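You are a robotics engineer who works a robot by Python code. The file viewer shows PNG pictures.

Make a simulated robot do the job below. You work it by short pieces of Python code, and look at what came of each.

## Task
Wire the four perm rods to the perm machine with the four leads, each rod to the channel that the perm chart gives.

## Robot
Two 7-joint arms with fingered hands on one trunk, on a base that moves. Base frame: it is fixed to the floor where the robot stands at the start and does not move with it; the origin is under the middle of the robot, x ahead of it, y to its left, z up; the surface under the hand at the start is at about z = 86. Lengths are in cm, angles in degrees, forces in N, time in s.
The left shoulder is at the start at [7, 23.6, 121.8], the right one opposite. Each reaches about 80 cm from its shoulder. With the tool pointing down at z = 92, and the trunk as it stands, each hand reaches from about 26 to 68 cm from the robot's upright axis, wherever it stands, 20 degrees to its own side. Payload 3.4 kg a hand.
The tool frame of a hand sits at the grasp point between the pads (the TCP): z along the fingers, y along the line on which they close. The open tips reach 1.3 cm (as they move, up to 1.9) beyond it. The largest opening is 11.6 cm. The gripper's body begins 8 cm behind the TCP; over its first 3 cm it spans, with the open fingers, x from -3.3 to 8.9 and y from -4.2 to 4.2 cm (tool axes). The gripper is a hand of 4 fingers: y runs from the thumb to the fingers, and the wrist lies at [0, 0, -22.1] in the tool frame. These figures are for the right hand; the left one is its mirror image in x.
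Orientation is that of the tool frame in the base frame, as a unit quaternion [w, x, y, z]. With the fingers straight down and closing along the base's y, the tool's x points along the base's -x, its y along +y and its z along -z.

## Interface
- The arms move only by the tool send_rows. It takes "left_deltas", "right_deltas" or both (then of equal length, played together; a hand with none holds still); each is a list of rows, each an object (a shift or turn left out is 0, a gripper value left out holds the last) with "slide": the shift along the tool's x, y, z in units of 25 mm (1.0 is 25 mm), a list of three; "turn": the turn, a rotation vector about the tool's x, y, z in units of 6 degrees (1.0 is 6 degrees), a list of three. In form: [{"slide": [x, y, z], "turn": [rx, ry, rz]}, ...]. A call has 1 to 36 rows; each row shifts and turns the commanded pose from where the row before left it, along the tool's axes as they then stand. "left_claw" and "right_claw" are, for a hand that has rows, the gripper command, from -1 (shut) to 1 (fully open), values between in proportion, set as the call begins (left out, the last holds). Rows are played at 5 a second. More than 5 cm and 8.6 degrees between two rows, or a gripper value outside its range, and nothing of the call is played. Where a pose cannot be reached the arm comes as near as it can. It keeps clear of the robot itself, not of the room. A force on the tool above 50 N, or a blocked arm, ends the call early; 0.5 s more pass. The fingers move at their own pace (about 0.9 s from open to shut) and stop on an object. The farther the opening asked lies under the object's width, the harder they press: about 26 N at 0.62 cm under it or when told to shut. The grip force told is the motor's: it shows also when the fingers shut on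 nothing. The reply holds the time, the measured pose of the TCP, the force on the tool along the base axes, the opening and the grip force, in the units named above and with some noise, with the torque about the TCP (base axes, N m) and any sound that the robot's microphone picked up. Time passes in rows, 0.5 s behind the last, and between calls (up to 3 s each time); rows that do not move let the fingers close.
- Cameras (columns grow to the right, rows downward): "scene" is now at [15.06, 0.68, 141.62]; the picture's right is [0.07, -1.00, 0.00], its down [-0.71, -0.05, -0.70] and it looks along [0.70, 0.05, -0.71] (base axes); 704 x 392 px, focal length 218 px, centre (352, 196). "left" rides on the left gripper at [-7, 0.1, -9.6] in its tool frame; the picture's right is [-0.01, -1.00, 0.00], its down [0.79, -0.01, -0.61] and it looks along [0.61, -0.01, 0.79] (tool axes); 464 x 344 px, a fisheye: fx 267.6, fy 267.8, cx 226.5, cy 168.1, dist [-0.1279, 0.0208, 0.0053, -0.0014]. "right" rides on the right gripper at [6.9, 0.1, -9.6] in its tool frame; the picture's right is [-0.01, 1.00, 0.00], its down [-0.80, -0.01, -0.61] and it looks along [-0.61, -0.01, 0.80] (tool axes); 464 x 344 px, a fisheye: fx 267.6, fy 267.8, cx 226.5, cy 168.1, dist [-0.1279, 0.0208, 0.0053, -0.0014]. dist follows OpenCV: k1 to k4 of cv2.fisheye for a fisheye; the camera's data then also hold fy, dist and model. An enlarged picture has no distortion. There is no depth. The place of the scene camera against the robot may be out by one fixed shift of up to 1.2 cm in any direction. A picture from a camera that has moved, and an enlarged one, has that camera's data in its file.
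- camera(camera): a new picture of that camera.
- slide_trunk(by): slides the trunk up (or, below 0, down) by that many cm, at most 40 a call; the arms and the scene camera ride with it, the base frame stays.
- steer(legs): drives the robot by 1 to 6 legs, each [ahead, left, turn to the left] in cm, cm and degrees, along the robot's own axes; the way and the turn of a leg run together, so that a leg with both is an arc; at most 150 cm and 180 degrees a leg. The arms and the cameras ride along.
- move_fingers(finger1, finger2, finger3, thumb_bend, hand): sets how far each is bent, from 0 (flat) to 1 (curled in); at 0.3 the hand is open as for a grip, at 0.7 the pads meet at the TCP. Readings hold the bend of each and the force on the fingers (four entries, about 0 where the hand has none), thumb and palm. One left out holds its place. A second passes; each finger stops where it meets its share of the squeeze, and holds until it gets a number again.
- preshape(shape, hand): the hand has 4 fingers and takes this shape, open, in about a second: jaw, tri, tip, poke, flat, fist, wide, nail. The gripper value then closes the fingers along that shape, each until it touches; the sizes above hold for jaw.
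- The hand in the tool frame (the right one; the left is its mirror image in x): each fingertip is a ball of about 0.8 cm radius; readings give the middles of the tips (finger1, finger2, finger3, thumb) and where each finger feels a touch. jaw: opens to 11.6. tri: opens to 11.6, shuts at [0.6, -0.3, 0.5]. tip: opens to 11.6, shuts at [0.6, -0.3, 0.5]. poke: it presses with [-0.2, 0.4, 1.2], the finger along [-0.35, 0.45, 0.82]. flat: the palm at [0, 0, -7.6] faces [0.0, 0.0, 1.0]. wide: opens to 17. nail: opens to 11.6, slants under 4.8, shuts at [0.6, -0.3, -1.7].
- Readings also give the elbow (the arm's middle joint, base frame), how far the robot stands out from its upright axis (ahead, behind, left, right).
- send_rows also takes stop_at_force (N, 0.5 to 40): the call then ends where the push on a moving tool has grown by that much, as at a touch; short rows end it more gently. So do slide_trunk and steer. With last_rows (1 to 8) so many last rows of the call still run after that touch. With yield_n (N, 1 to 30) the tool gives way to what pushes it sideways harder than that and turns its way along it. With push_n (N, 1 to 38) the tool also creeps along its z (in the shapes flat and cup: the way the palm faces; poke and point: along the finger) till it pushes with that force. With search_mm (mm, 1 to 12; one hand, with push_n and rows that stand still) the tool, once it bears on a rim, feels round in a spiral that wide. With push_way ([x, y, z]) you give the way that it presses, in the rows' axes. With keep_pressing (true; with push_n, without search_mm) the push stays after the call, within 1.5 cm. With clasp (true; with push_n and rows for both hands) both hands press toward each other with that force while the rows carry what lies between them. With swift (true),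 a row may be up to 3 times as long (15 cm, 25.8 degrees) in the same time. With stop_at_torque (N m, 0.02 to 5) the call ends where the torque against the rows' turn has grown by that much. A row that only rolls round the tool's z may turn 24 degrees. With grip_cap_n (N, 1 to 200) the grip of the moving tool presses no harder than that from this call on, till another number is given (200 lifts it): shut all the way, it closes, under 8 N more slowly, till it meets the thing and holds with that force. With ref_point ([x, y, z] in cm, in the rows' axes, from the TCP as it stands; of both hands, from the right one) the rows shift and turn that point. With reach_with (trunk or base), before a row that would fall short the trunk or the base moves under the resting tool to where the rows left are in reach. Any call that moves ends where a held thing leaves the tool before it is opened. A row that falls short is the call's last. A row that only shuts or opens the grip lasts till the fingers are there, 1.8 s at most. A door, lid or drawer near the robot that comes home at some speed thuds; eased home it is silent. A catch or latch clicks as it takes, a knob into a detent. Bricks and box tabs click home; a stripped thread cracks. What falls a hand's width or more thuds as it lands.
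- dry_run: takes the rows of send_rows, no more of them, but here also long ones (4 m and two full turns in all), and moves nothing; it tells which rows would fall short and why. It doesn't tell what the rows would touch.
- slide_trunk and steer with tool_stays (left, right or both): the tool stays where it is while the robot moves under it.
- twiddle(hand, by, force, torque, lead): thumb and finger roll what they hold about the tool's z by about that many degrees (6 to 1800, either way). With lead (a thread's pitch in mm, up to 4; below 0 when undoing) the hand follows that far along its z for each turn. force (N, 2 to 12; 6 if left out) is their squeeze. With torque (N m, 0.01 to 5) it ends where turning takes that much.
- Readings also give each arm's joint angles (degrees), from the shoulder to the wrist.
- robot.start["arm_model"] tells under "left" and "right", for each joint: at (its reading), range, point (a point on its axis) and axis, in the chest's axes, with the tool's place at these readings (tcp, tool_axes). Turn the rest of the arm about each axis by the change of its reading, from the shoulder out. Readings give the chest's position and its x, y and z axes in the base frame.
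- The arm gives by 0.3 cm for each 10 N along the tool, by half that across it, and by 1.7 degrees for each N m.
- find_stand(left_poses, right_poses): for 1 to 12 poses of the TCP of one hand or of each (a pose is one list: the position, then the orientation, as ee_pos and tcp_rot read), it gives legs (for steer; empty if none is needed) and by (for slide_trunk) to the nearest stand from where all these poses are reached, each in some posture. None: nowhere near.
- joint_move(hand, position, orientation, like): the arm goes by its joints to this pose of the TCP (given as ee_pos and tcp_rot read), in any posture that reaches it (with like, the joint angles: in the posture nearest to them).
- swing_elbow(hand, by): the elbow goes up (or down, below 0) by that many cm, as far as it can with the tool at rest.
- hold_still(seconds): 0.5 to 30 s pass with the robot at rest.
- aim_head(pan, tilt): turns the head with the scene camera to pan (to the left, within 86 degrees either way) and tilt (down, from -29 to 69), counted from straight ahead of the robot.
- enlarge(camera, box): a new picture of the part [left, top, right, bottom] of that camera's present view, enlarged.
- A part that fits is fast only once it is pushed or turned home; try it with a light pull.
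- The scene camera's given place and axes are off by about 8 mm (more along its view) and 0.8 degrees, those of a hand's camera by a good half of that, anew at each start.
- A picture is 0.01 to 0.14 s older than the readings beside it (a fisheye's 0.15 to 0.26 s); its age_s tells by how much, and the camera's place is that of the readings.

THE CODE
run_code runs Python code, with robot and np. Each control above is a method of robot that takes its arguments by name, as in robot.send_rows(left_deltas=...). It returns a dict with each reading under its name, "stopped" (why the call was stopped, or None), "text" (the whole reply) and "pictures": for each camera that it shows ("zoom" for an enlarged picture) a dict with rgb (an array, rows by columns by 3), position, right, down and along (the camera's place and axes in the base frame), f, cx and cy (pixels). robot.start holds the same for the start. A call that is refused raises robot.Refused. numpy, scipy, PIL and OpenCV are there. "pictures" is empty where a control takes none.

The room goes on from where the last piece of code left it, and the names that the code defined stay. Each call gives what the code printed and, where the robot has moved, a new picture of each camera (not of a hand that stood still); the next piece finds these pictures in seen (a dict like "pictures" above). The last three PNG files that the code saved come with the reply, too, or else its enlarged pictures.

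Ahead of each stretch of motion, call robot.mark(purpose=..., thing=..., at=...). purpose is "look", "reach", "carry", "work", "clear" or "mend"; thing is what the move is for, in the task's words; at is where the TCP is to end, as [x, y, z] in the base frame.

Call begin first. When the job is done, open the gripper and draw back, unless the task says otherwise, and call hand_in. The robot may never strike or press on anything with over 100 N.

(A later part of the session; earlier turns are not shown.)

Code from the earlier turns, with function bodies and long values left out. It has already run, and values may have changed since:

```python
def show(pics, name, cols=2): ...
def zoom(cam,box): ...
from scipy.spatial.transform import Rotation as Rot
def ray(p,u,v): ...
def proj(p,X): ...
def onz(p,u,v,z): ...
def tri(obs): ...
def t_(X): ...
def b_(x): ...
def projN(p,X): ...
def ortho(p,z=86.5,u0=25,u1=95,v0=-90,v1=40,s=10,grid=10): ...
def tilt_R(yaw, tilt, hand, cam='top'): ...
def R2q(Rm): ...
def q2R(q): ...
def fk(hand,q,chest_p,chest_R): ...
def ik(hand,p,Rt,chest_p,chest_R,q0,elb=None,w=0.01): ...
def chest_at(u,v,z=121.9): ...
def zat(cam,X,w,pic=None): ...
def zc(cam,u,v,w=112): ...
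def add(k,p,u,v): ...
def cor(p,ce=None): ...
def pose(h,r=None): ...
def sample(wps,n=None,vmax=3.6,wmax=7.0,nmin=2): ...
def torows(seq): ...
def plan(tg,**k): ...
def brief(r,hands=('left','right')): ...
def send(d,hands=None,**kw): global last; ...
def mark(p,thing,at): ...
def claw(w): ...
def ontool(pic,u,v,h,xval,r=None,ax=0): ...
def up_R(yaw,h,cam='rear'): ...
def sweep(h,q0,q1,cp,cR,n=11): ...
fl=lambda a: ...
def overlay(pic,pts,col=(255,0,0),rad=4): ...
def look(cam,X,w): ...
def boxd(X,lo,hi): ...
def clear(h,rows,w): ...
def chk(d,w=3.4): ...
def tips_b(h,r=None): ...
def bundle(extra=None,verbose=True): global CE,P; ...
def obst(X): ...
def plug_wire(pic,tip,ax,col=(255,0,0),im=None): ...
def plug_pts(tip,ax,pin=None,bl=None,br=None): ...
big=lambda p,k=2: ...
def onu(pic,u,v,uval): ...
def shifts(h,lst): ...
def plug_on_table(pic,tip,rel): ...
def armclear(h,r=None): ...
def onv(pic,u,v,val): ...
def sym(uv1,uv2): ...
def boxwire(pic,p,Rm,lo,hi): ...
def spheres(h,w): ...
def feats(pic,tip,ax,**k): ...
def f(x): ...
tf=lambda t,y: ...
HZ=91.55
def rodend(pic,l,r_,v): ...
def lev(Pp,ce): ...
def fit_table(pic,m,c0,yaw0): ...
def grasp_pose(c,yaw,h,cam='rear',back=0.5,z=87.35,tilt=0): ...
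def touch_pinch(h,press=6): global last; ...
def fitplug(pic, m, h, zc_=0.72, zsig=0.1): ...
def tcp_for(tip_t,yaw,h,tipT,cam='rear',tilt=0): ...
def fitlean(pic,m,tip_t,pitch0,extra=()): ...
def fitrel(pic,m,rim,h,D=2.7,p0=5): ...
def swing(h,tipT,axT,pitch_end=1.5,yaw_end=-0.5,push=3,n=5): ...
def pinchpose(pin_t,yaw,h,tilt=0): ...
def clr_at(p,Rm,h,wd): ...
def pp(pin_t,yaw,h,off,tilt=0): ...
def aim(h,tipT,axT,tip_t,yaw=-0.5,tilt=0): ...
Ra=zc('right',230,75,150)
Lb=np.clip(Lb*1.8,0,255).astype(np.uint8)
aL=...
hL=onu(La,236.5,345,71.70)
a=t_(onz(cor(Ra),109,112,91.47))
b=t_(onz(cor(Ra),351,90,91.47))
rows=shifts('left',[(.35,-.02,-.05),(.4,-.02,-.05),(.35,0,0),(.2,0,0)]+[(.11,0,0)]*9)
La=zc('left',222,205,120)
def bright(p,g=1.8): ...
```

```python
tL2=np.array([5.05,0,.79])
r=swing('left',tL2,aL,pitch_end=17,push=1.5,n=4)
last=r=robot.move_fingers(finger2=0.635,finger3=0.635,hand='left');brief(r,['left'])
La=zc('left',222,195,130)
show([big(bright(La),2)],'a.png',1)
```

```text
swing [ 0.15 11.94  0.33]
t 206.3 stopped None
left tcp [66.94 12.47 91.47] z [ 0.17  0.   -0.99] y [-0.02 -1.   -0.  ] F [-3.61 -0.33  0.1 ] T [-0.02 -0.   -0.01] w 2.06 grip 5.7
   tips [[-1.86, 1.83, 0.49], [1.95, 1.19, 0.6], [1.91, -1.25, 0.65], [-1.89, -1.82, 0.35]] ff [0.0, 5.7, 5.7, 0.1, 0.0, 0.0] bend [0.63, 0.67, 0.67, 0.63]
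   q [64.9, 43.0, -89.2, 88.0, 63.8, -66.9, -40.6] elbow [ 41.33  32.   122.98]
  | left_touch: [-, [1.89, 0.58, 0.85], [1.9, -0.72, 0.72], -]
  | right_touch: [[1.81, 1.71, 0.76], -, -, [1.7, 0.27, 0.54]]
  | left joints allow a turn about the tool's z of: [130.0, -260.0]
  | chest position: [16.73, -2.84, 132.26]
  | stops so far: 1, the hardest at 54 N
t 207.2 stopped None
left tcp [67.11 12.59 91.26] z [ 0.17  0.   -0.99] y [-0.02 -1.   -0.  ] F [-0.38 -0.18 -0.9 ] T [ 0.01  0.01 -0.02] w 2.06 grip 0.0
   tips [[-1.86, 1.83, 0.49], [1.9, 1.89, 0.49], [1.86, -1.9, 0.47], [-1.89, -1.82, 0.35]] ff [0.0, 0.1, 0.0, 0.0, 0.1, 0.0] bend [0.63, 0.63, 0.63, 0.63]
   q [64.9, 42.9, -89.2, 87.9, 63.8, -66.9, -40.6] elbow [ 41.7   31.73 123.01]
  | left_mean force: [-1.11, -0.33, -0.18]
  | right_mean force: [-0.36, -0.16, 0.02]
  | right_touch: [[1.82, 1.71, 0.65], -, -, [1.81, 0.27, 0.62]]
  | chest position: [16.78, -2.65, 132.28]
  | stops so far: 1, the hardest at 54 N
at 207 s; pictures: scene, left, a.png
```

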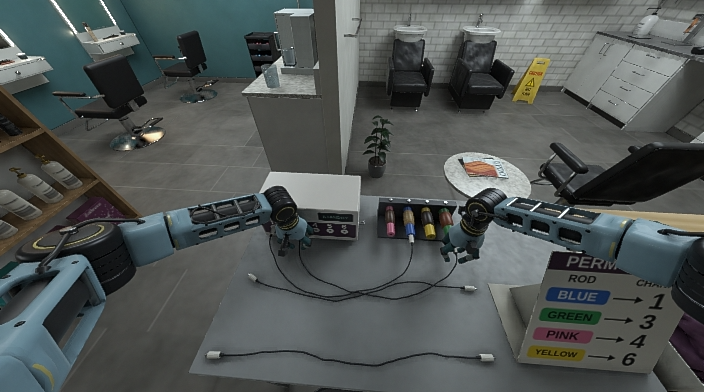

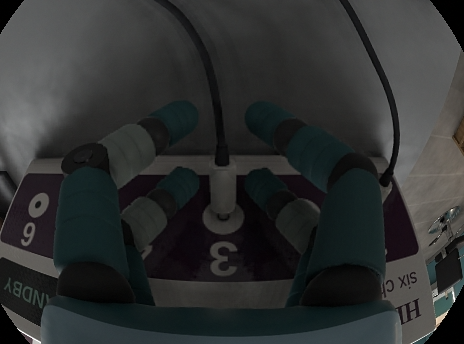

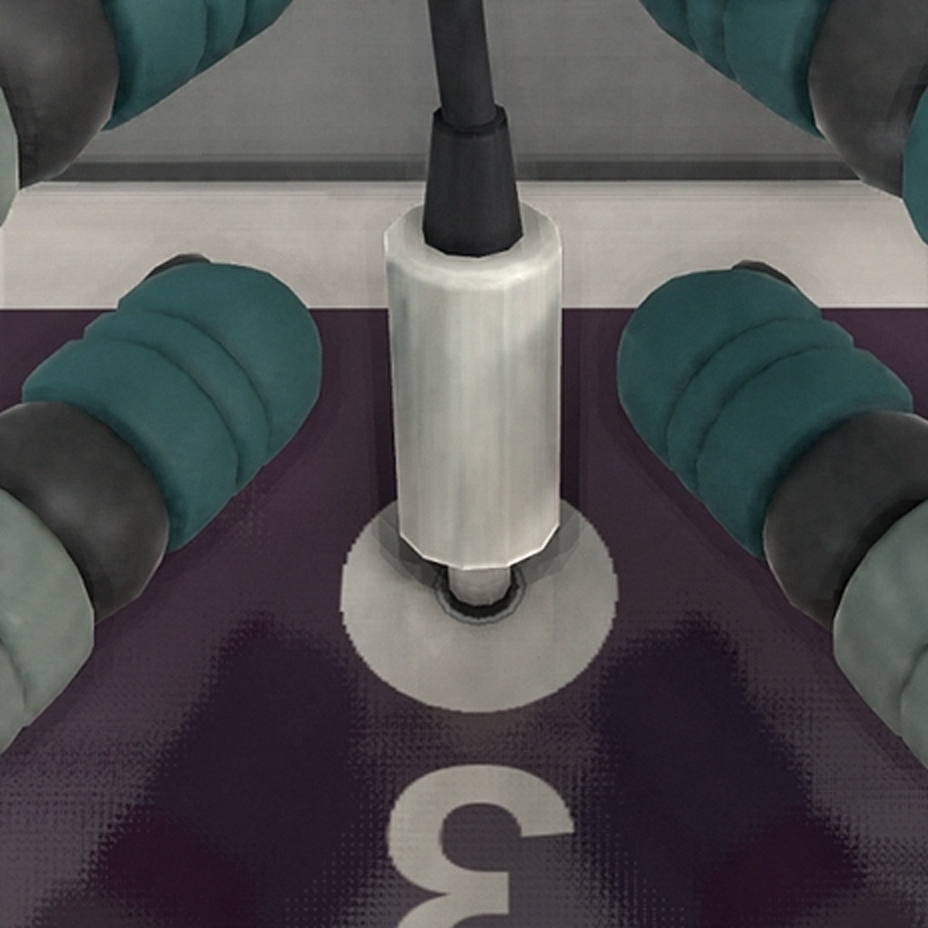

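```python
hL=onu(La,240,297,71.70);print('hole',hL)
m=dict(pin_u=239.5,front_v=284.5,front_l=199.5,front_r=280,back_v=98,back_l=192.5,back_r=281,rel_v=50,rel_u=235)
tp,ax=fitlean(La,m,hL+np.array([.17,0,.02]),20)
def campose(pic,h):
    Rm=pose(h)[1];off=np.array([6.9,.1,-9.6]) if h=='right' else np.array([-7,.1,-9.6]);return pic['position']-Rm@off,Rm
pc,Rm=campose(La,'left')
print('tip in tool',Rm.T@(b_(tp)-pc),'axis',Rm.T@b_(ax),'sleeve',Rm.T@(b_(tp-4.35*ax)-pc))
show([big(dict(La,rgb=plug_wire(La,b_(tp),b_(ax),im=bright(La)['rgb'])),2)],'a.png',1)
```

```text
hole [71.7  12.35 91.65]
pitch 20.3 yaw 0.1 tip [72.03 12.34 91.58] res [ 0.4  1.2 -0.4  0.1 -0.8 -0.1  0.  -0.4  0.1  1.3 -0.  -0.8]
tip in tool [ 4.79 -0.09  0.68] axis [ 0.98 -0.02 -0.18] sleeve [ 0.51 -0.    1.48]
at 207 s; pictures: a.png
```

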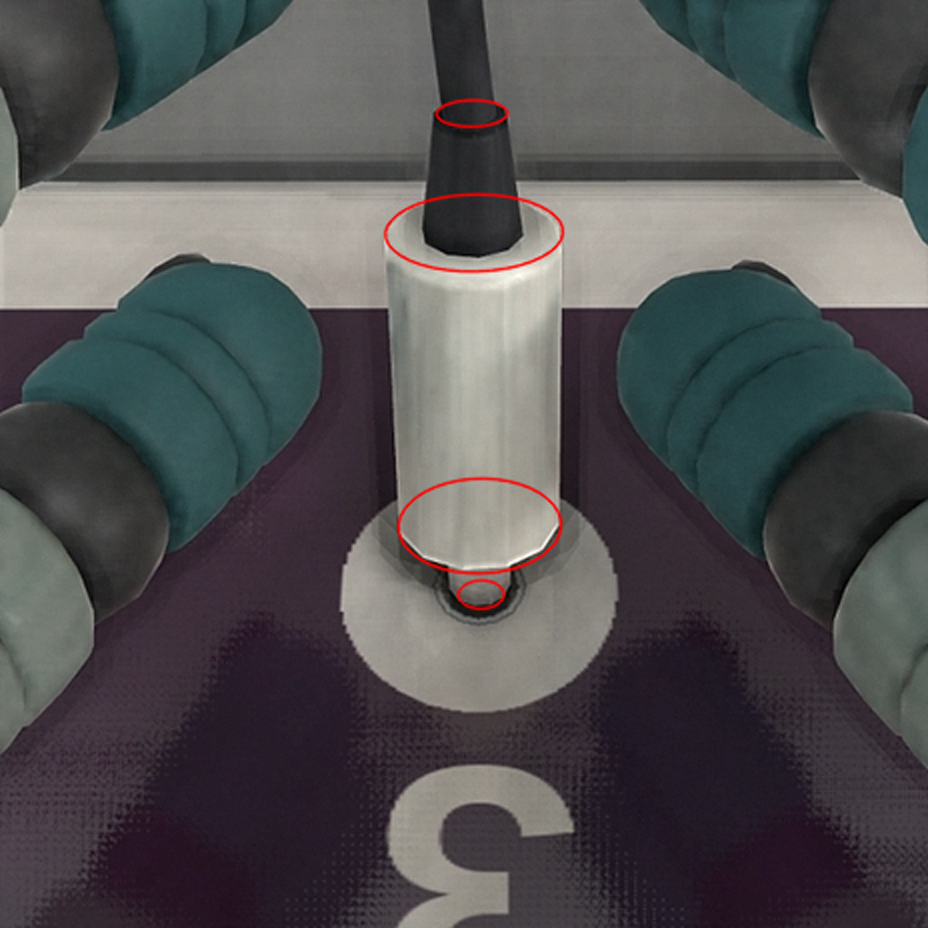

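```python
def to_sleeve(h,tipT,axT,s=4.42,zc_=0.5,yc=0.0,n=4,frac=1.0):
    # relative move in tool axes: align tool x with the plug axis, pinch point onto the sleeve
    c=np.cross([1,0,0],axT);rv=np.arcsin(np.linalg.norm(c))*c/np.linalg.norm(c)*frac;Rr=Rot.from_rotvec(rv).as_matrix()
    t=(tipT-axT*s)-Rr@np.array([1.9,yc,zc_]);p,Rm=pose(h)
    print('shift',t,'turn',np.degrees(rv))
    return plan({h:[(p+Rm@t,Rm@Rr)]},n=n),p+Rm@t
tT=Rm.T@(b_(tp)-pc);aT=Rm.T@b_(ax)
d,at=to_sleeve('left',tT,aT,zc_=0.52)
chk(d,2.1)
mark('reach','lead plug sleeve at channel 3',at)
r=send(d)
La=zc('left',222,195,130)
show([big(bright(La),2)],'a.png',1)
```

```text
shift [-1.52  0.04  1.33] turn [ 0.   10.58 -1.19]
left 4 rows; clearance {'machine': (1.8, 'tip', 0), 'table': (1.8, 'tip', 3)}
every row is in reach
t 208.5 stopped None
left tcp [65.76 12.49 89.86] z [ 0.34  0.   -0.94] y [ 0.01 -1.    0.  ] F [0.8  0.46 0.4 ] T [-0.03  0.02 -0.02] w 2.06 grip 0.0
   tips [[-1.86, 1.83, 0.49], [2.0, 1.78, 0.52], [1.95, -1.82, 0.52], [-1.89, -1.82, 0.35]] ff [0.0, 0.0, 0.0, 0.0, 0.0, 0.0] bend [0.63, 0.63, 0.63, 0.63]
   q [60.3, 48.2, -91.2, 98.2, 46.9, -59.7, -26.8] elbow [ 39.41  33.9  122.32]
  | right_touch: [[1.74, 1.67, 0.65], -, -, [1.75, 0.28, 0.61]]
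  | left joints allow a turn about the tool's z of: [170.0, -260.0]
  | chest position: [16.78, -2.65, 132.28]
  | stops so far: 1, the hardest at 54 N
at 209 s; pictures: scene, left, a.png
```

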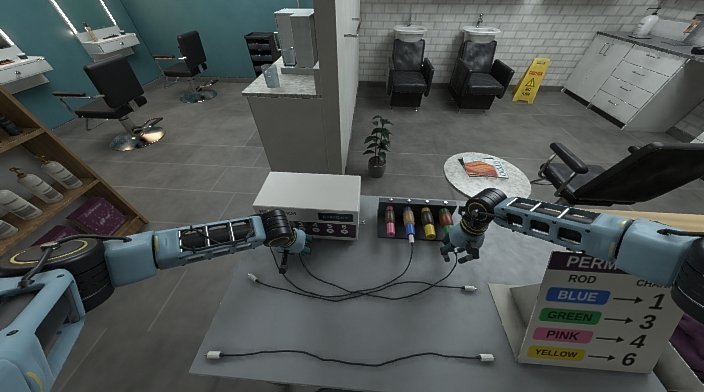

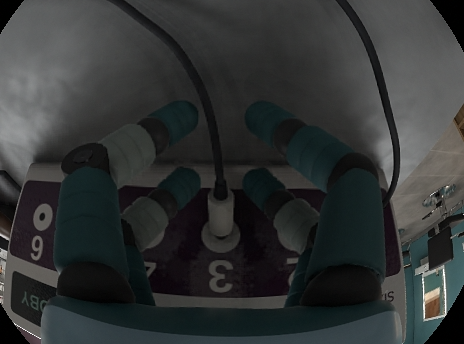

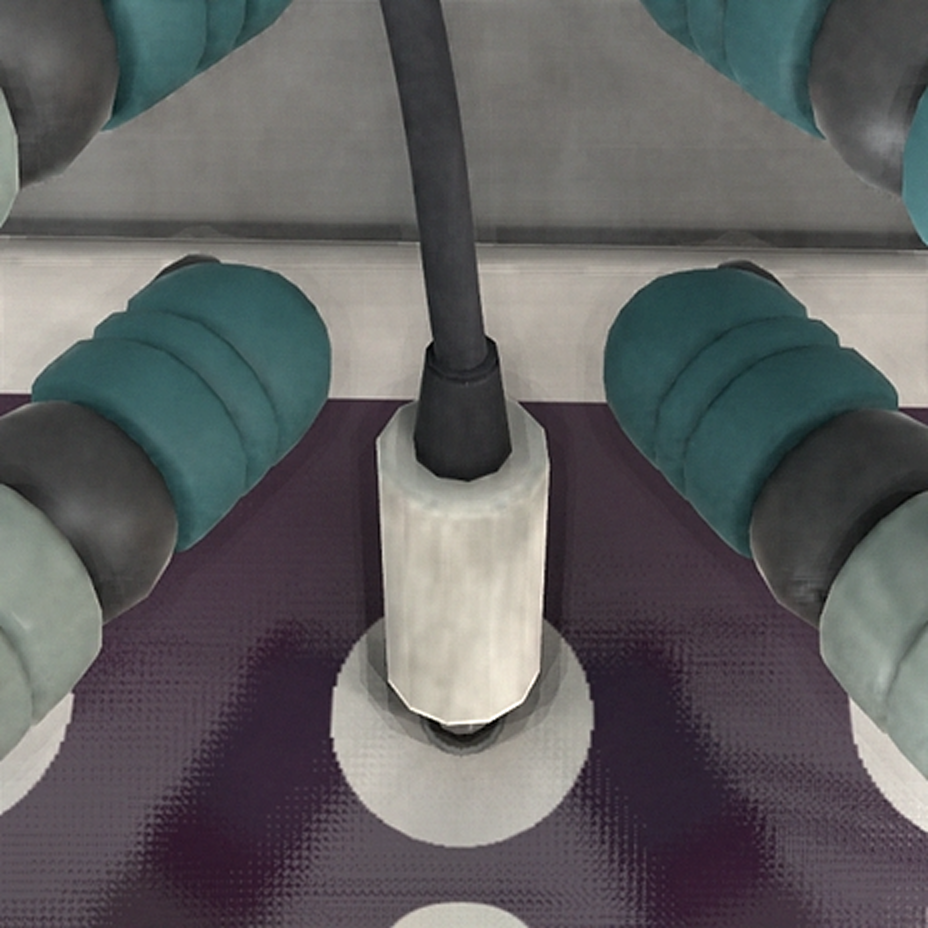

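```python
hL=onu(La,231.5,365,71.70);print('hole',hL)
m=dict(front_v=362,front_l=193,front_r=270.5,back_v=193,back_l=188,back_r=275,rel_v=166.5,rel_u=231)
tp,ax=fitlean(La,m,hL+np.array([.17,0,.02]),20)
pc,Rm=campose(La,'left')
tT=Rm.T@(b_(tp)-pc);aT=Rm.T@b_(ax)
print('tip in tool',tT,'axis',aT,'sleeve',tT-4.35*aT,'rear face',tT-3.7*aT)
im=plug_wire(La,b_(tp),b_(ax),im=bright(La)['rgb'])
im=overlay(dict(La,rgb=im),[pc+Rm@np.array(t) for t in last['left_fingertips']],col=(0,255,0))
show([big(dict(La,rgb=im),2)],'a.png',1)
```

```text
hole [71.7  12.45 91.68]
pitch 15.7 yaw 0.4 tip [71.89 12.45 91.49] res [ 0.7 -0.1  0.1 -0.4 -0.5  0.4 -0.1  0.   0.2  0.  -1.7]
tip in tool [6.22 0.05 0.64] axis [1.   0.   0.08] sleeve [1.89 0.04 0.31] rear face [2.53 0.04 0.36]
at 209 s; pictures: a.png
```

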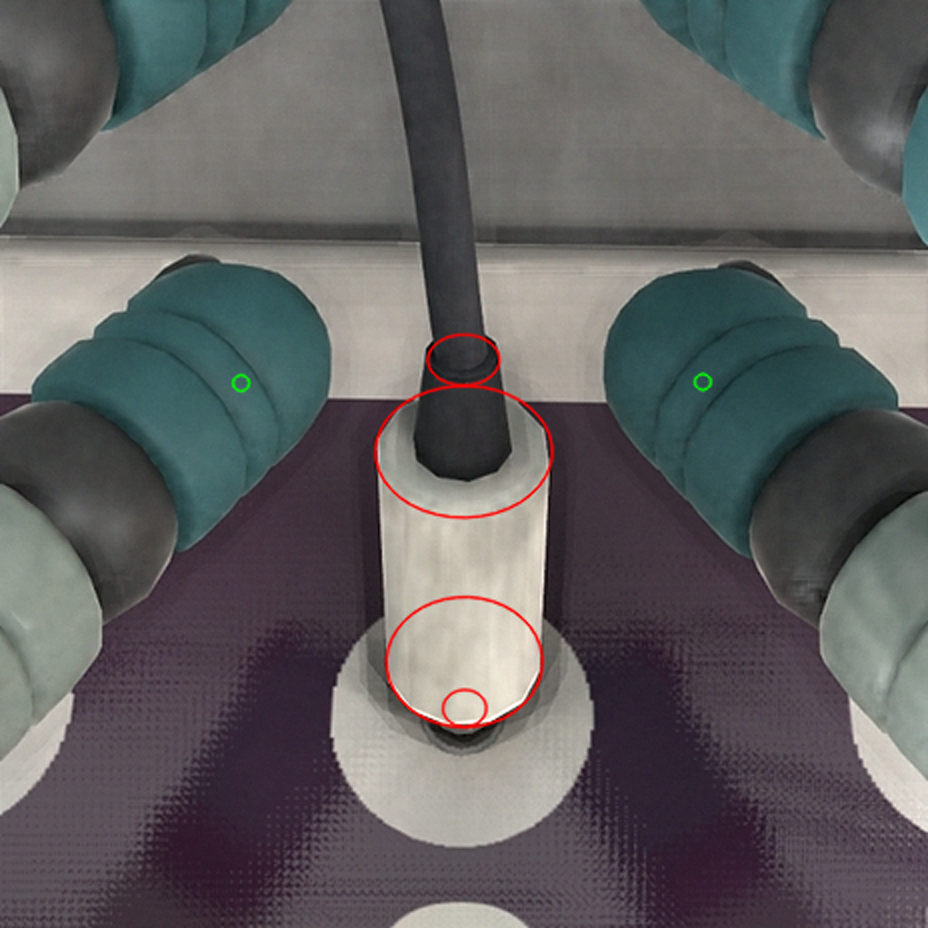

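```python
last=r=robot.move_fingers(finger2=0.725,finger3=0.725,hand='left');brief(r,['left'])
La=zc('left',222,195,130)
show([big(bright(La),2)],'a.png',1)
```

```text
t 209.6 stopped None
left tcp [65.74 12.47 89.82] z [ 0.34  0.   -0.94] y [ 0.01 -1.    0.  ] F [-1.43 -0.14 -0.9 ] T [-0.03 -0.01  0.  ] w 2.06 grip 7.4
   tips [[-1.86, 1.83, 0.49], [1.89, 0.94, 0.48], [1.85, -0.87, 0.54], [-1.89, -1.82, 0.35]] ff [0.0, 7.3, 6.9, 0.0, 0.0, 0.0] bend [0.63, 0.69, 0.7, 0.63]
   q [60.3, 48.2, -91.2, 98.1, 47.0, -59.7, -26.8] elbow [ 39.41  33.76 122.05]
  | left_mean force: [-0.49, -0.37, -0.08]
  | left_touch: [-, [1.87, 0.29, 0.46], [1.98, -0.32, 0.48], -]
  | right_mean force: [-0.32, 0.19, 0.2]
  | right_touch: [[1.76, 1.68, 0.73], -, -, [1.73, 0.32, 0.64]]
  | chest position: [16.75, -2.65, 132.28]
  | stops so far: 1, the hardest at 54 N
at 210 s; pictures: scene, a.png
```

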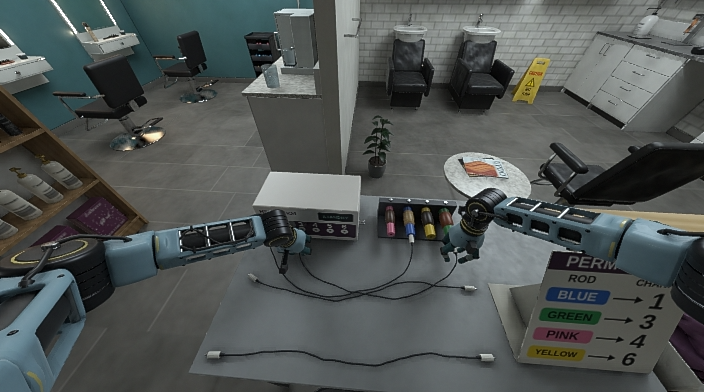

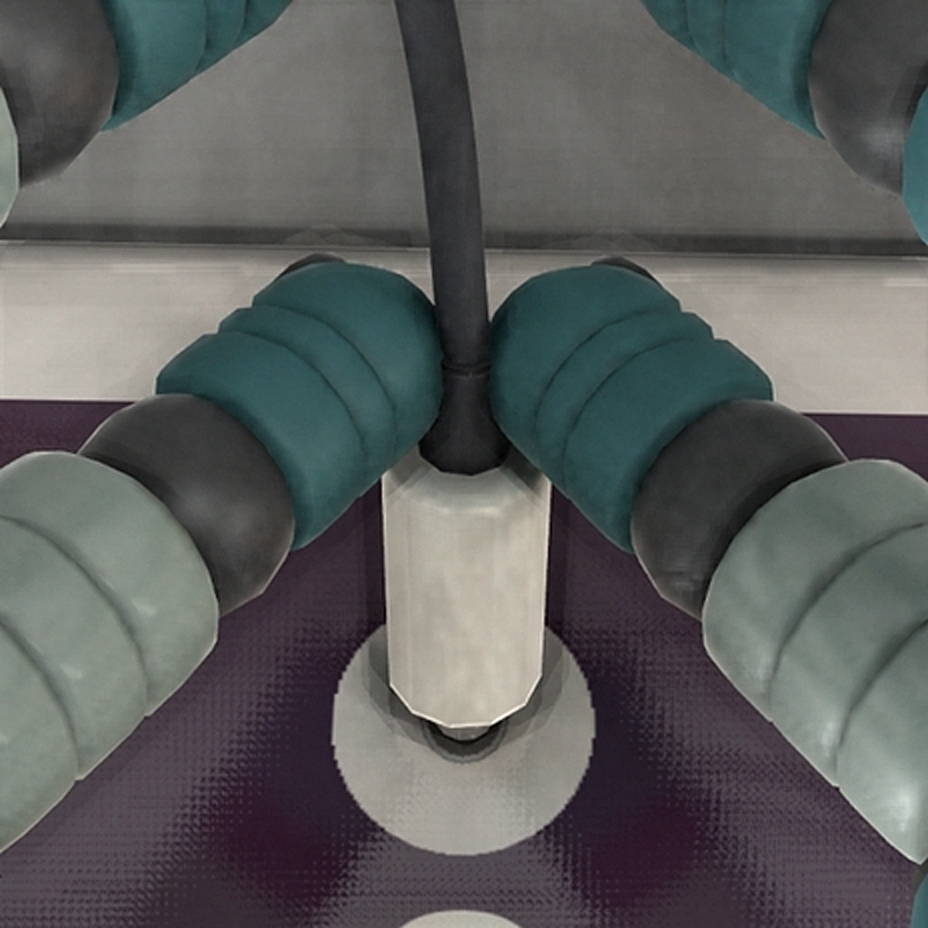

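```python
mark('work','lead into channel 3',b_((66.4,12.45,91.95)))
tT=np.array([6.25,.03,.58]);aT=np.array([1,0,.025]);aT/=np.linalg.norm(aT)
r=swing('left',tT,aT,pitch_end=1.0,push=3,n=5)
La=zc('left',222,205,130)
show([big(bright(La),2)],'a.png',1)
```

```text
swing [ -0.02 -17.55   0.96]
t 211.3 stopped None
left tcp [65.55 12.61 91.75] z [ 0.05  0.   -1.  ] y [-0.01 -1.   -0.  ] F [-0.85 -0.02 -0.3 ] T [-0.   -0.01 -0.07] w 2.06 grip 7.3
   tips [[-1.86, 1.83, 0.49], [1.89, 0.94, 0.48], [1.85, -0.87, 0.54], [-1.89, -1.82, 0.35]] ff [0.0, 7.4, 6.8, 0.1, 0.0, 0.0] bend [0.63, 0.69, 0.7, 0.63]
   q [65.2, 41.9, -87.9, 85.6, 70.1, -72.2, -43.9] elbow [ 42.1   31.72 123.18]
  | left_touch: [-, [1.93, 0.3, 0.5], [1.89, -0.35, 0.44], -]
  | right_touch: [[1.86, 1.83, 0.69], -, -, [1.81, 0.33, 0.6]]
  | left joints allow a turn about the tool's z of: [130.0, -220.0]
  | chest position: [16.78, -2.64, 132.28]
  | stops so far: 1, the hardest at 54 N
at 211 s; pictures: scene, left, a.png
```

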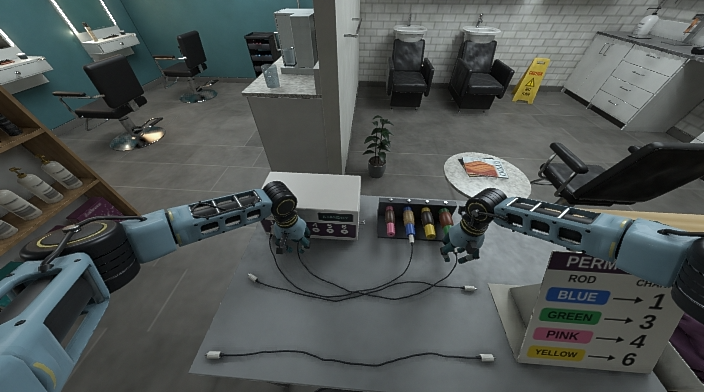

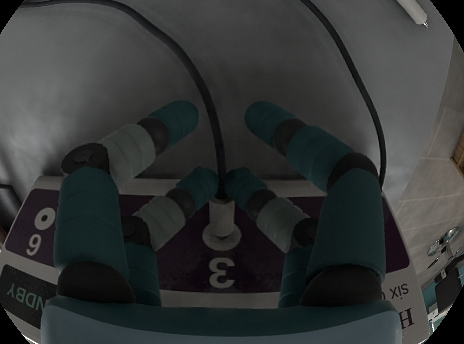

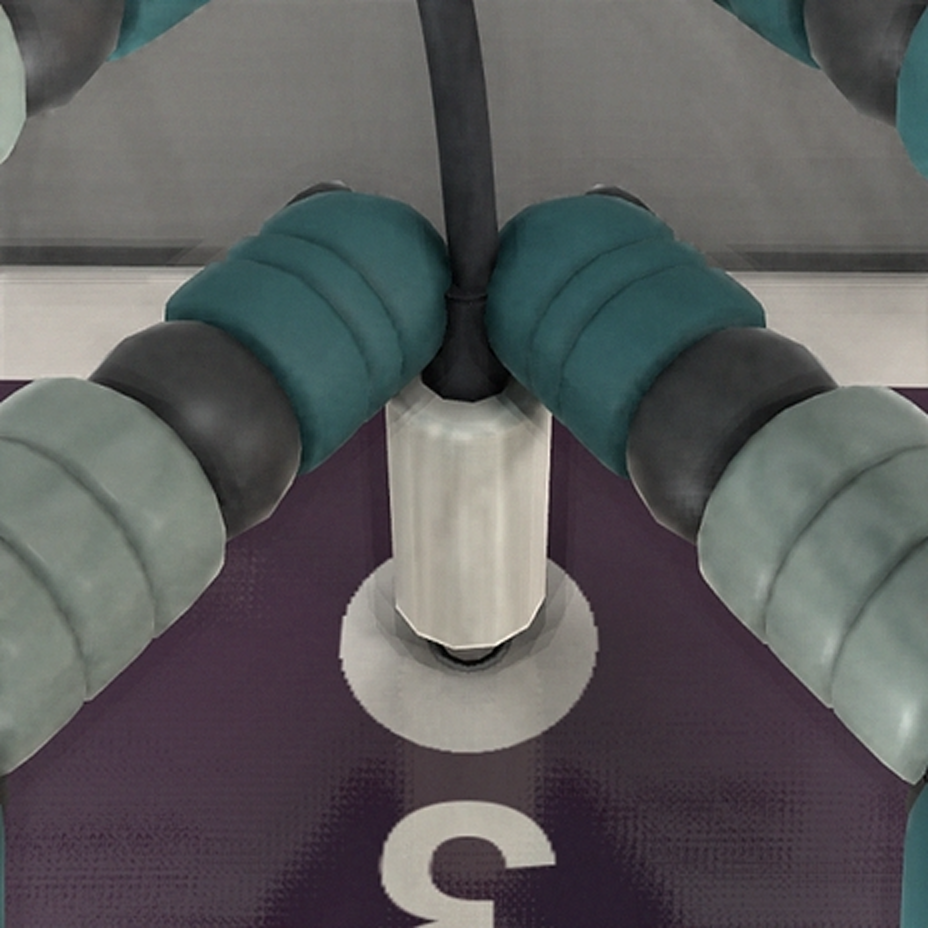

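```python
rows=shifts('left',[(.15,-.006,.012)]*5+[(.15,-.002,0)]*7)
r=send({'left_deltas':rows},stop_at_force=14)
La=zc('left',222,205,130)
show([big(bright(La),2)],'a.png',1)
```

```text
t 214.3 stopped stopped in row 12 (left hand): the force on the tool changed by as much as was asked; the commanded pose now lies on the row's line, as far along as the tool got
left tcp [66.54 12.6  91.85] z [ 0.04 -0.   -1.  ] y [-0.01 -1.   -0.  ] F [-6.7   0.22 -0.8 ] T [0.02 0.03 0.01] w 2.06 grip 7.9
   tips [[-1.86, 1.83, 0.49], [1.92, 0.96, 0.36], [1.91, -0.84, 0.36], [-1.89, -1.82, 0.35]] ff [0.0, 7.8, 8.2, 0.0, 0.0, 0.1] bend [0.63, 0.7, 0.7, 0.63]
   q [65.4, 39.5, -87.3, 81.2, 71.2, -72.8, -46.2] elbow [ 42.48  30.72 123.11]
  | left_touch: [-, [1.98, 0.42, 0.42], [2.01, -0.37, 0.43], -]
  | right_touch: [[1.79, 1.68, 0.73], -, -, [1.81, 0.37, 0.63]]
  | left joints allow a turn about the tool's z of: [120.0, -260.0]
  | chest position: [16.66, -2.77, 132.29]
  | heard: snap
  | stops so far: 1, the hardest at 54 N
  | stopped in row 12 (left hand): the force on the tool changed by as much as was asked; the commanded pose now lies on the row's line, as far along as the tool got
at 214 s; pictures: scene, left, a.png
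```

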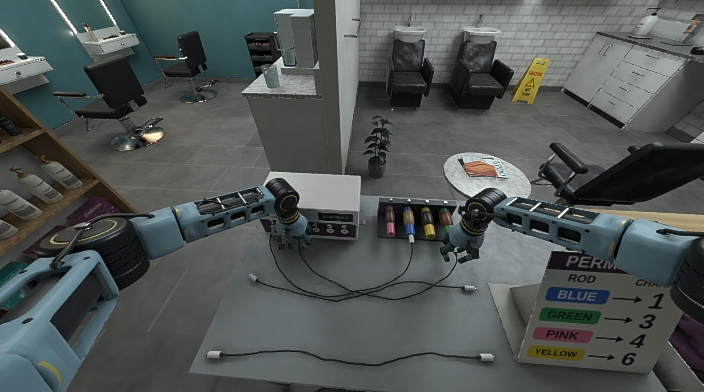

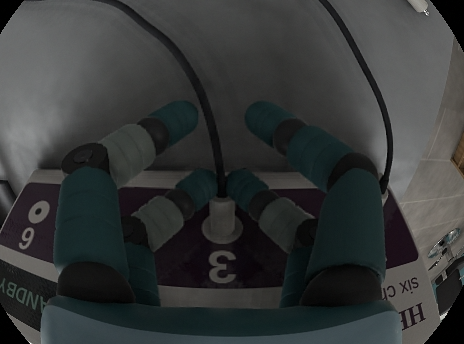

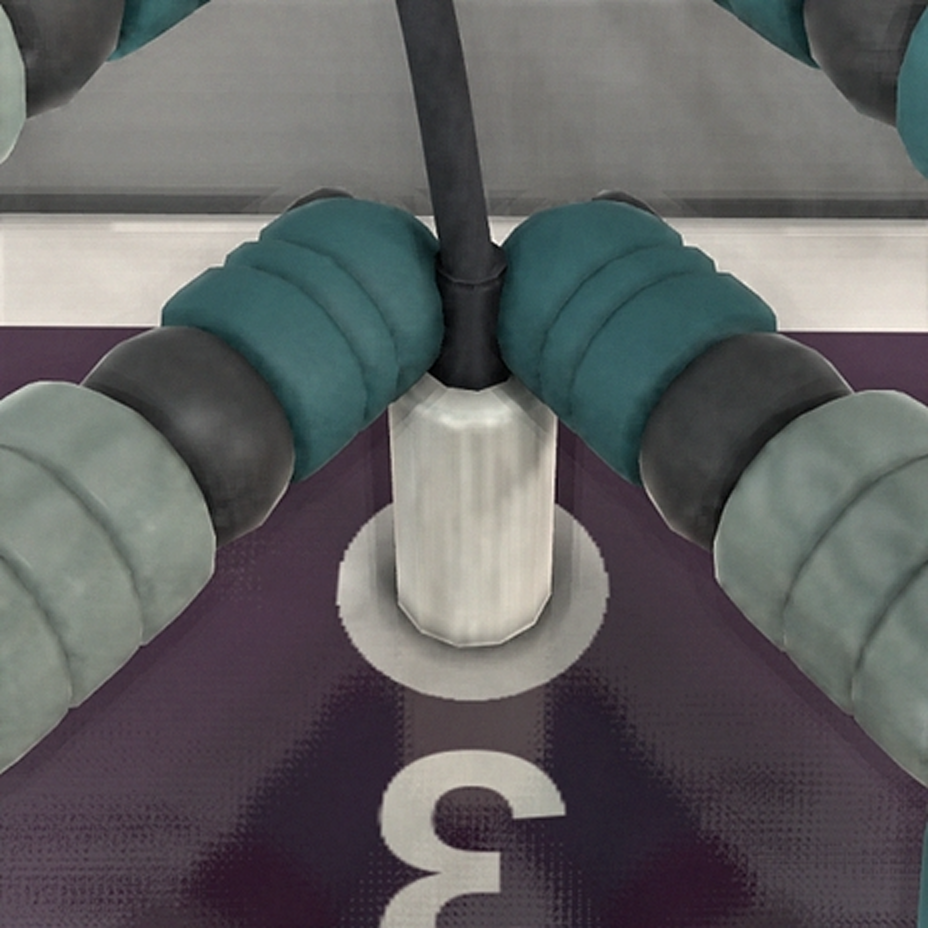

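```python
S1=look('scene',b_((56,22,86.7)),118);S2=look('scene',b_((55,-8,86.7)),118);S3=look('scene',b_((58,-36,86.7)),118)
show([S1,S2,S3],'a.png',1)
```

```text
at 214 s; pictures: a.png
```

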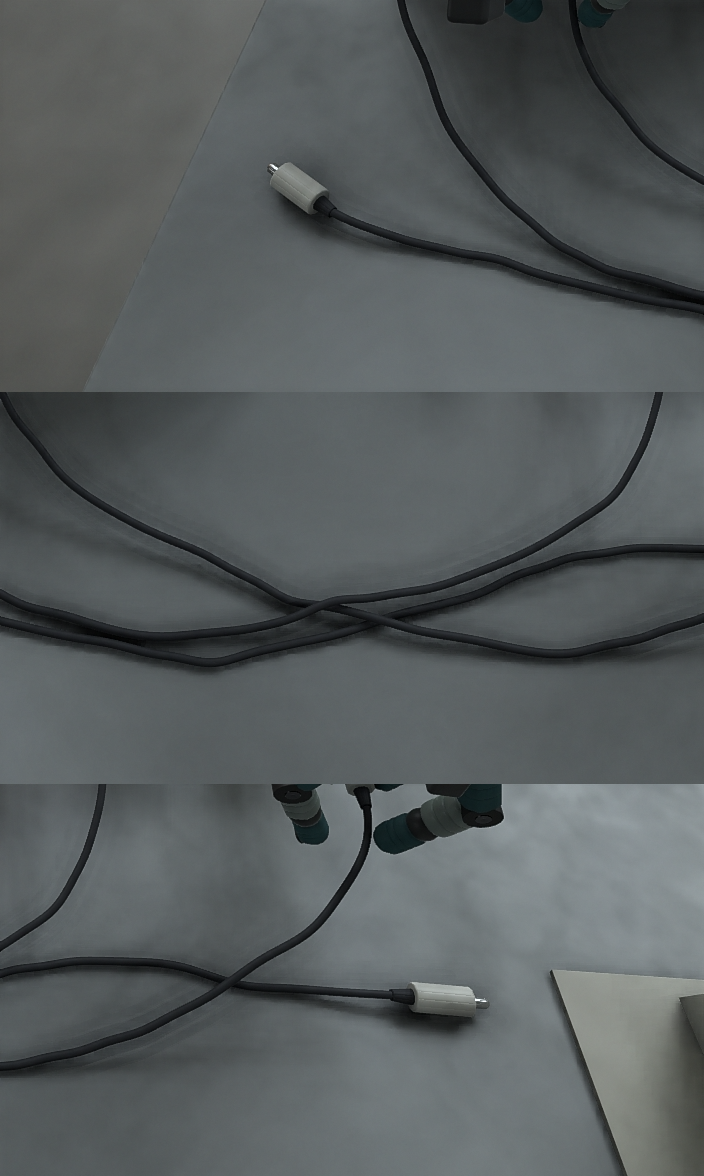

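```python
cC,yC=plug_on_table(S1,(268,167),(334,213))
cCr,yCr=plug_on_table(S3,(489,1003-784),(392,995-784))
mark('clear','lead plug in channel 3',b_((66.2,12.6,95)))
r=send({'left_deltas':shifts('left',[(-.12,0,0),(-.1,0,0)])},left_claw=claw(2.1))
p0,R0=pose('left')
wl=[(p0+b_((-.6,0,2.8)),R0),grasp_pose((61,19.5,0),30,'left','rear',0.6,z=95.6),grasp_pose(cC,yC,'left','rear',0.6,z=91.8,tilt=-1)]
d=plan({'left':wl},vmax=2.2,wmax=7);chk(d,2.1)
print(len(d['left_deltas']))
```

```text
plug centre [56.06 24.71 86.7 ] yaw 63.6 len 4.82
plug centre [ 57.25 -40.09  86.7 ] yaw -91.0 len 4.70
t 215.3 stopped None
left tcp [66.49 12.55 91.81] z [ 0.05  0.   -1.  ] y [-0.01 -1.   -0.  ] F [-0.32 -0.63  0.2 ] T [ 0.    0.   -0.03] w 2.24 grip 0.1
   tips [[-1.99, 1.84, 0.55], [1.9, 1.96, 0.4], [1.85, -1.91, 0.37], [-1.91, -1.9, 0.51]] ff [0.1, 0.1, 0.0, 0.0, 0.0, 0.1] bend [0.63, 0.62, 0.62, 0.62]
   q [65.4, 40.1, -87.2, 82.3, 70.6, -72.6, -45.6] elbow [ 42.19  31.13 122.98]
  | right_touch: [[1.8, 1.67, 0.69], -, -, [1.76, 0.38, 0.62]]
  | left joints allow a turn about the tool's z of: [120.0, -260.0]
  | chest position: [16.75, -2.87, 132.37]
  | stops so far: 1, the hardest at 54 N
left 14 rows; clearance {'machine': (2.2, 'root', 0), 'table': (4.5, 'tip', 13)}
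every row is in reach
14
at 215 s; pictures: scene
```

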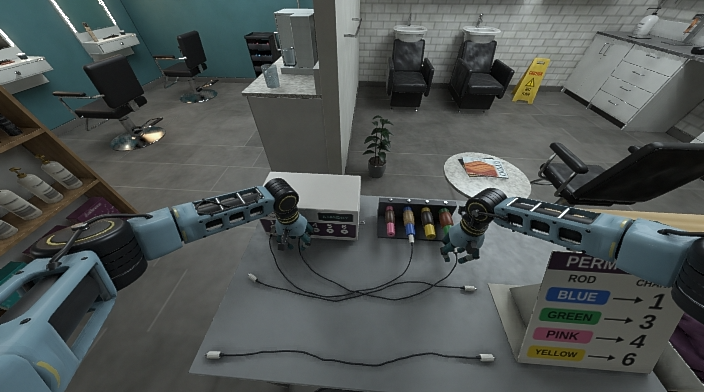

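```python
n=len(d['left_deltas'])
k=np.zeros(n);k[-6:]=[.1,.2,.2,.2,.2,.1]
d['right_deltas']=shifts('right',[np.array([1.25,.03,.15])*x for x in k])
mark('reach','second lead (machine plug)',wl[-1][0])
r=send(d)
Ra=zc('right',230,75,150);La=look('left',b_(cC),120)
show([big(Ra,2)],'b.png',1);show([big(bright(La,1.3),2)],'a.png',1)
```

```text
t 218.5 stopped None
left tcp [55.08 22.51 91.83] z [-0.   -0.01 -1.  ] y [ 0.89 -0.45  0.  ] F [-0.02  0.54  0.  ] T [ 0.02 -0.01  0.01] w 2.24 grip 0.2
   tips [[-1.99, 1.84, 0.55], [1.9, 1.96, 0.4], [1.85, -1.91, 0.37], [-1.91, -1.9, 0.51]] ff [0.0, 0.1, 0.1, 0.0, 0.0, 0.1] bend [0.63, 0.63, 0.63, 0.62]
   q [56.1, 68.7, -84.4, 108.1, 70.3, -68.9, 15.8] elbow [ 32.4   40.16 125.45]
right tcp [ 66.45 -35.78  92.58] z [ 0.  0. -1.] y [-0.07 -1.   -0.  ] F [-0.1  -0.28 -0.1 ] T [ 0.03 -0.01 -0.04] w 0.82 grip 9.5
   tips [[1.93, 2.23, 0.6], [-1.83, 1.81, 0.33], [-1.92, -2.01, 0.59], [1.87, -0.1, 0.43]] ff [10.2, 0.1, 0.0, 0.0, 9.6, 0.0] bend [0.6, 0.63, 0.62, 0.7]
   q [80.5, 45.2, -108.2, 79.1, -92.2, 63.9, -50.5] elbow [ 41.91 -49.45 128.05]
  | right_touch: [[1.82, 1.7, 0.72], -, -, [1.8, 0.38, 0.57]]
  | left joints allow a turn about the tool's z of: [190.0, -160.0]
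  | right joints allow a turn about the tool's z of: [220.0, -120.0]
  | chest position: [16.68, -2.75, 132.52]
  | stops so far: 1, the hardest at 54 N
at 218 s; pictures: scene, right, left, b.png, a.png
```

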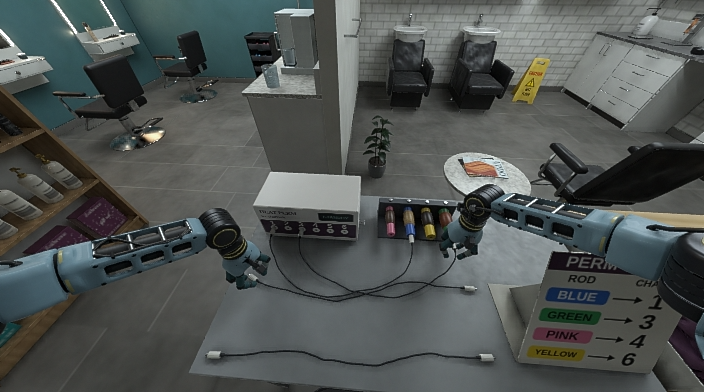

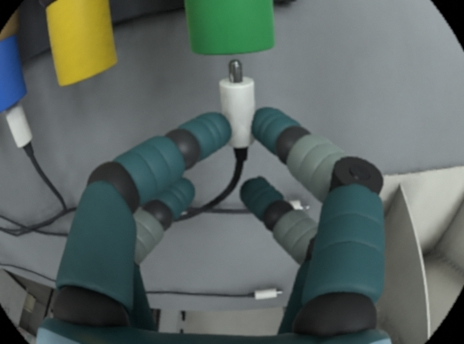

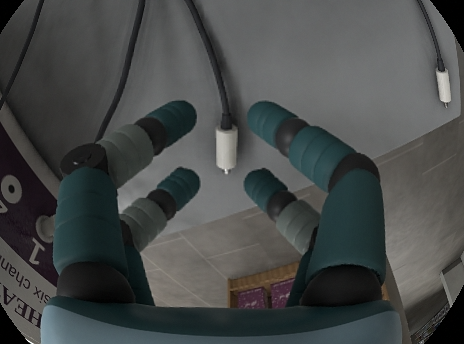

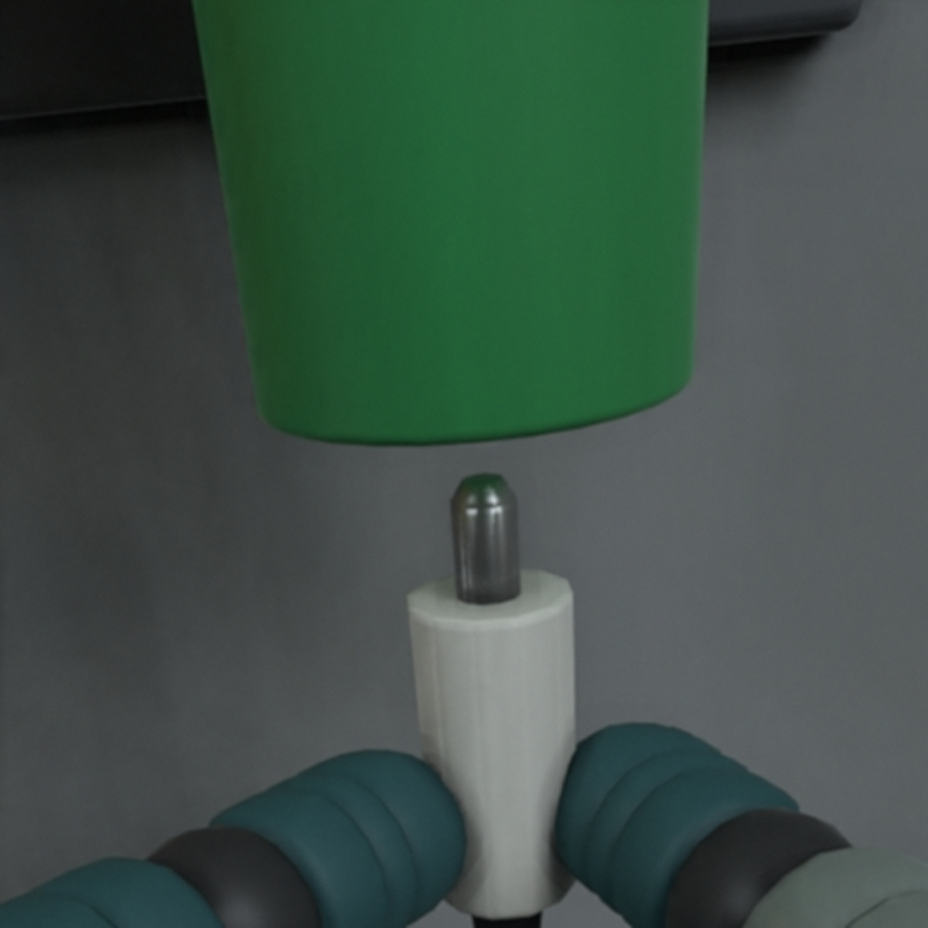

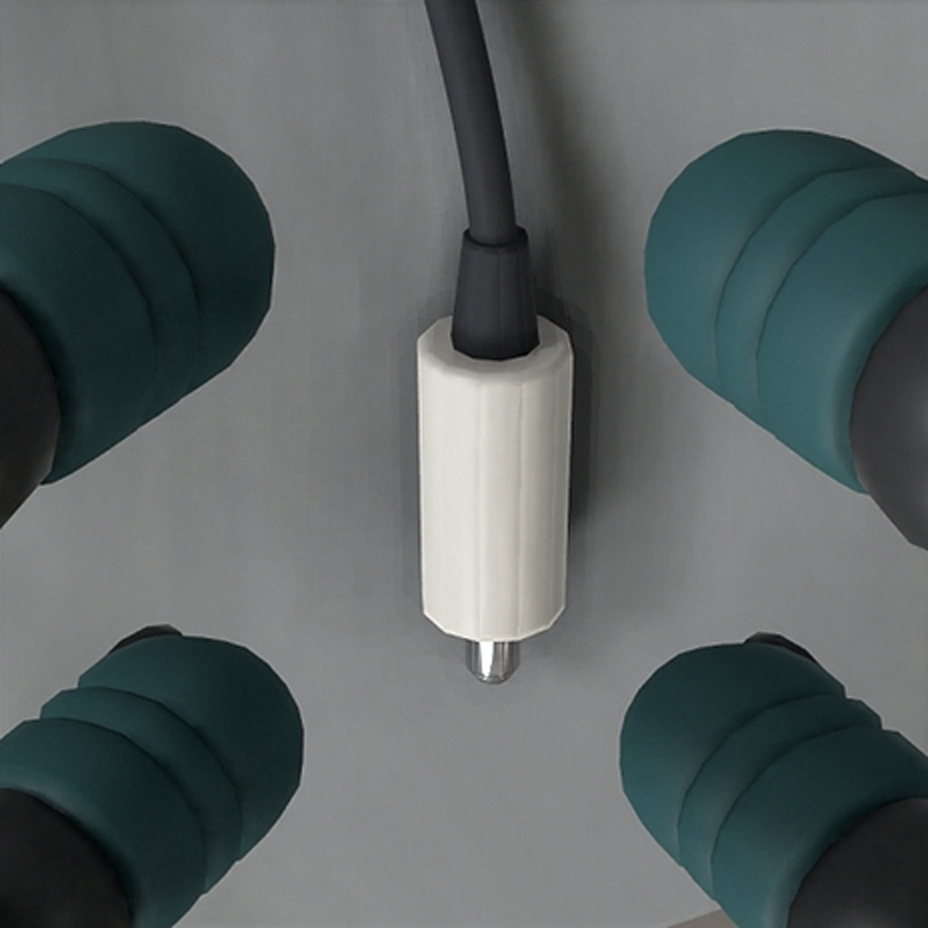

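```python
tR,aR=fitplug(Ra,dict(pin_v=237,pin_u=241.5,front_v=285.5,front_w=311,front_l=203.5,front_r=286.5,back_v=459),'right',0.87,0.06)
a=t_(onz(cor(Ra),128,203,91.47));b=t_(onz(cor(Ra),346.5,185,91.47));print(a,b,(a+b)/2,np.linalg.norm(a-b))
cC,yC=fit_table(La,dict(pin_v=342,pin_u=246.5,front_v=321,front_l=211,front_r=283,back_v=155,back_l=208.5,back_r=287,rel_v=112,rel_u=248),cC,yC)
S3=look('scene',b_((70.5,-36.9,91.5)),60);show([S3],'a.png',1)
```

```text
tipT [4.59 0.88 1.02] z at pinch 0.93 world pitch -1.8 yaw 0.0 res [ 1.3  0.1 -1.8 -1.  -0.4  0.3  1.7  1. ] tip [ 71.02 -36.88  91.49]
[ 71.68 -35.19  91.47] [ 71.64 -38.52  91.47] [ 71.66 -36.86  91.47] 3.3339805792942747
centre [55.81 24.81] yaw 63.6 [ 1.   0.1  4.5 -1.   0.9 -2.5 -1.3  1.5 -1.9 -0.1]
at 218 s; pictures: a.png
```

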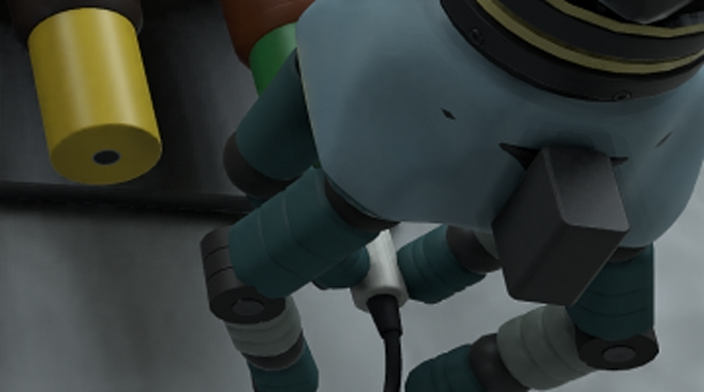

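```python
mark('work','lead into the green rod',pose('right')[0]+b_((1.6,0,0)))
r=send({'right_deltas':shifts('right',[(.15,.01,.01)]*2+[(.11,0,0)]*9)},stop_at_force=2.5)
Ra=zc('right',230,75,150)
show([big(Ra,2)],'b.png',1)
```

```text
t 220.1 stopped stopped in row 6 (right hand): the held thing left the tool; the commanded pose is now the measured one
right tcp [ 67.01 -35.73  92.63] z [ 0.  0. -1.] y [-0.07 -1.   -0.  ] F [-0.12  0.25  0.7 ] T [-0.01  0.    0.01] w 0.01 grip 0.2
   tips [[1.87, 1.52, 0.47], [-1.83, 1.81, 0.33], [-1.92, -2.01, 0.59], [1.85, 0.34, 0.1]] ff [0.1, 0.0, 0.0, 0.0, 0.0, 0.0] bend [0.65, 0.63, 0.62, 0.7]
   q [80.4, 44.3, -107.8, 77.5, -91.8, 64.1, -51.3] elbow [ 42.38 -48.79 127.76]
  | right joints allow a turn about the tool's z of: [220.0, -120.0]
  | chest position: [16.67, -2.76, 132.52]
  | stops so far: 1, the hardest at 54 N
  | stopped in row 6 (right hand): the held thing left the tool; the commanded pose is now the measured one
at 220 s; pictures: scene, right, b.png
```

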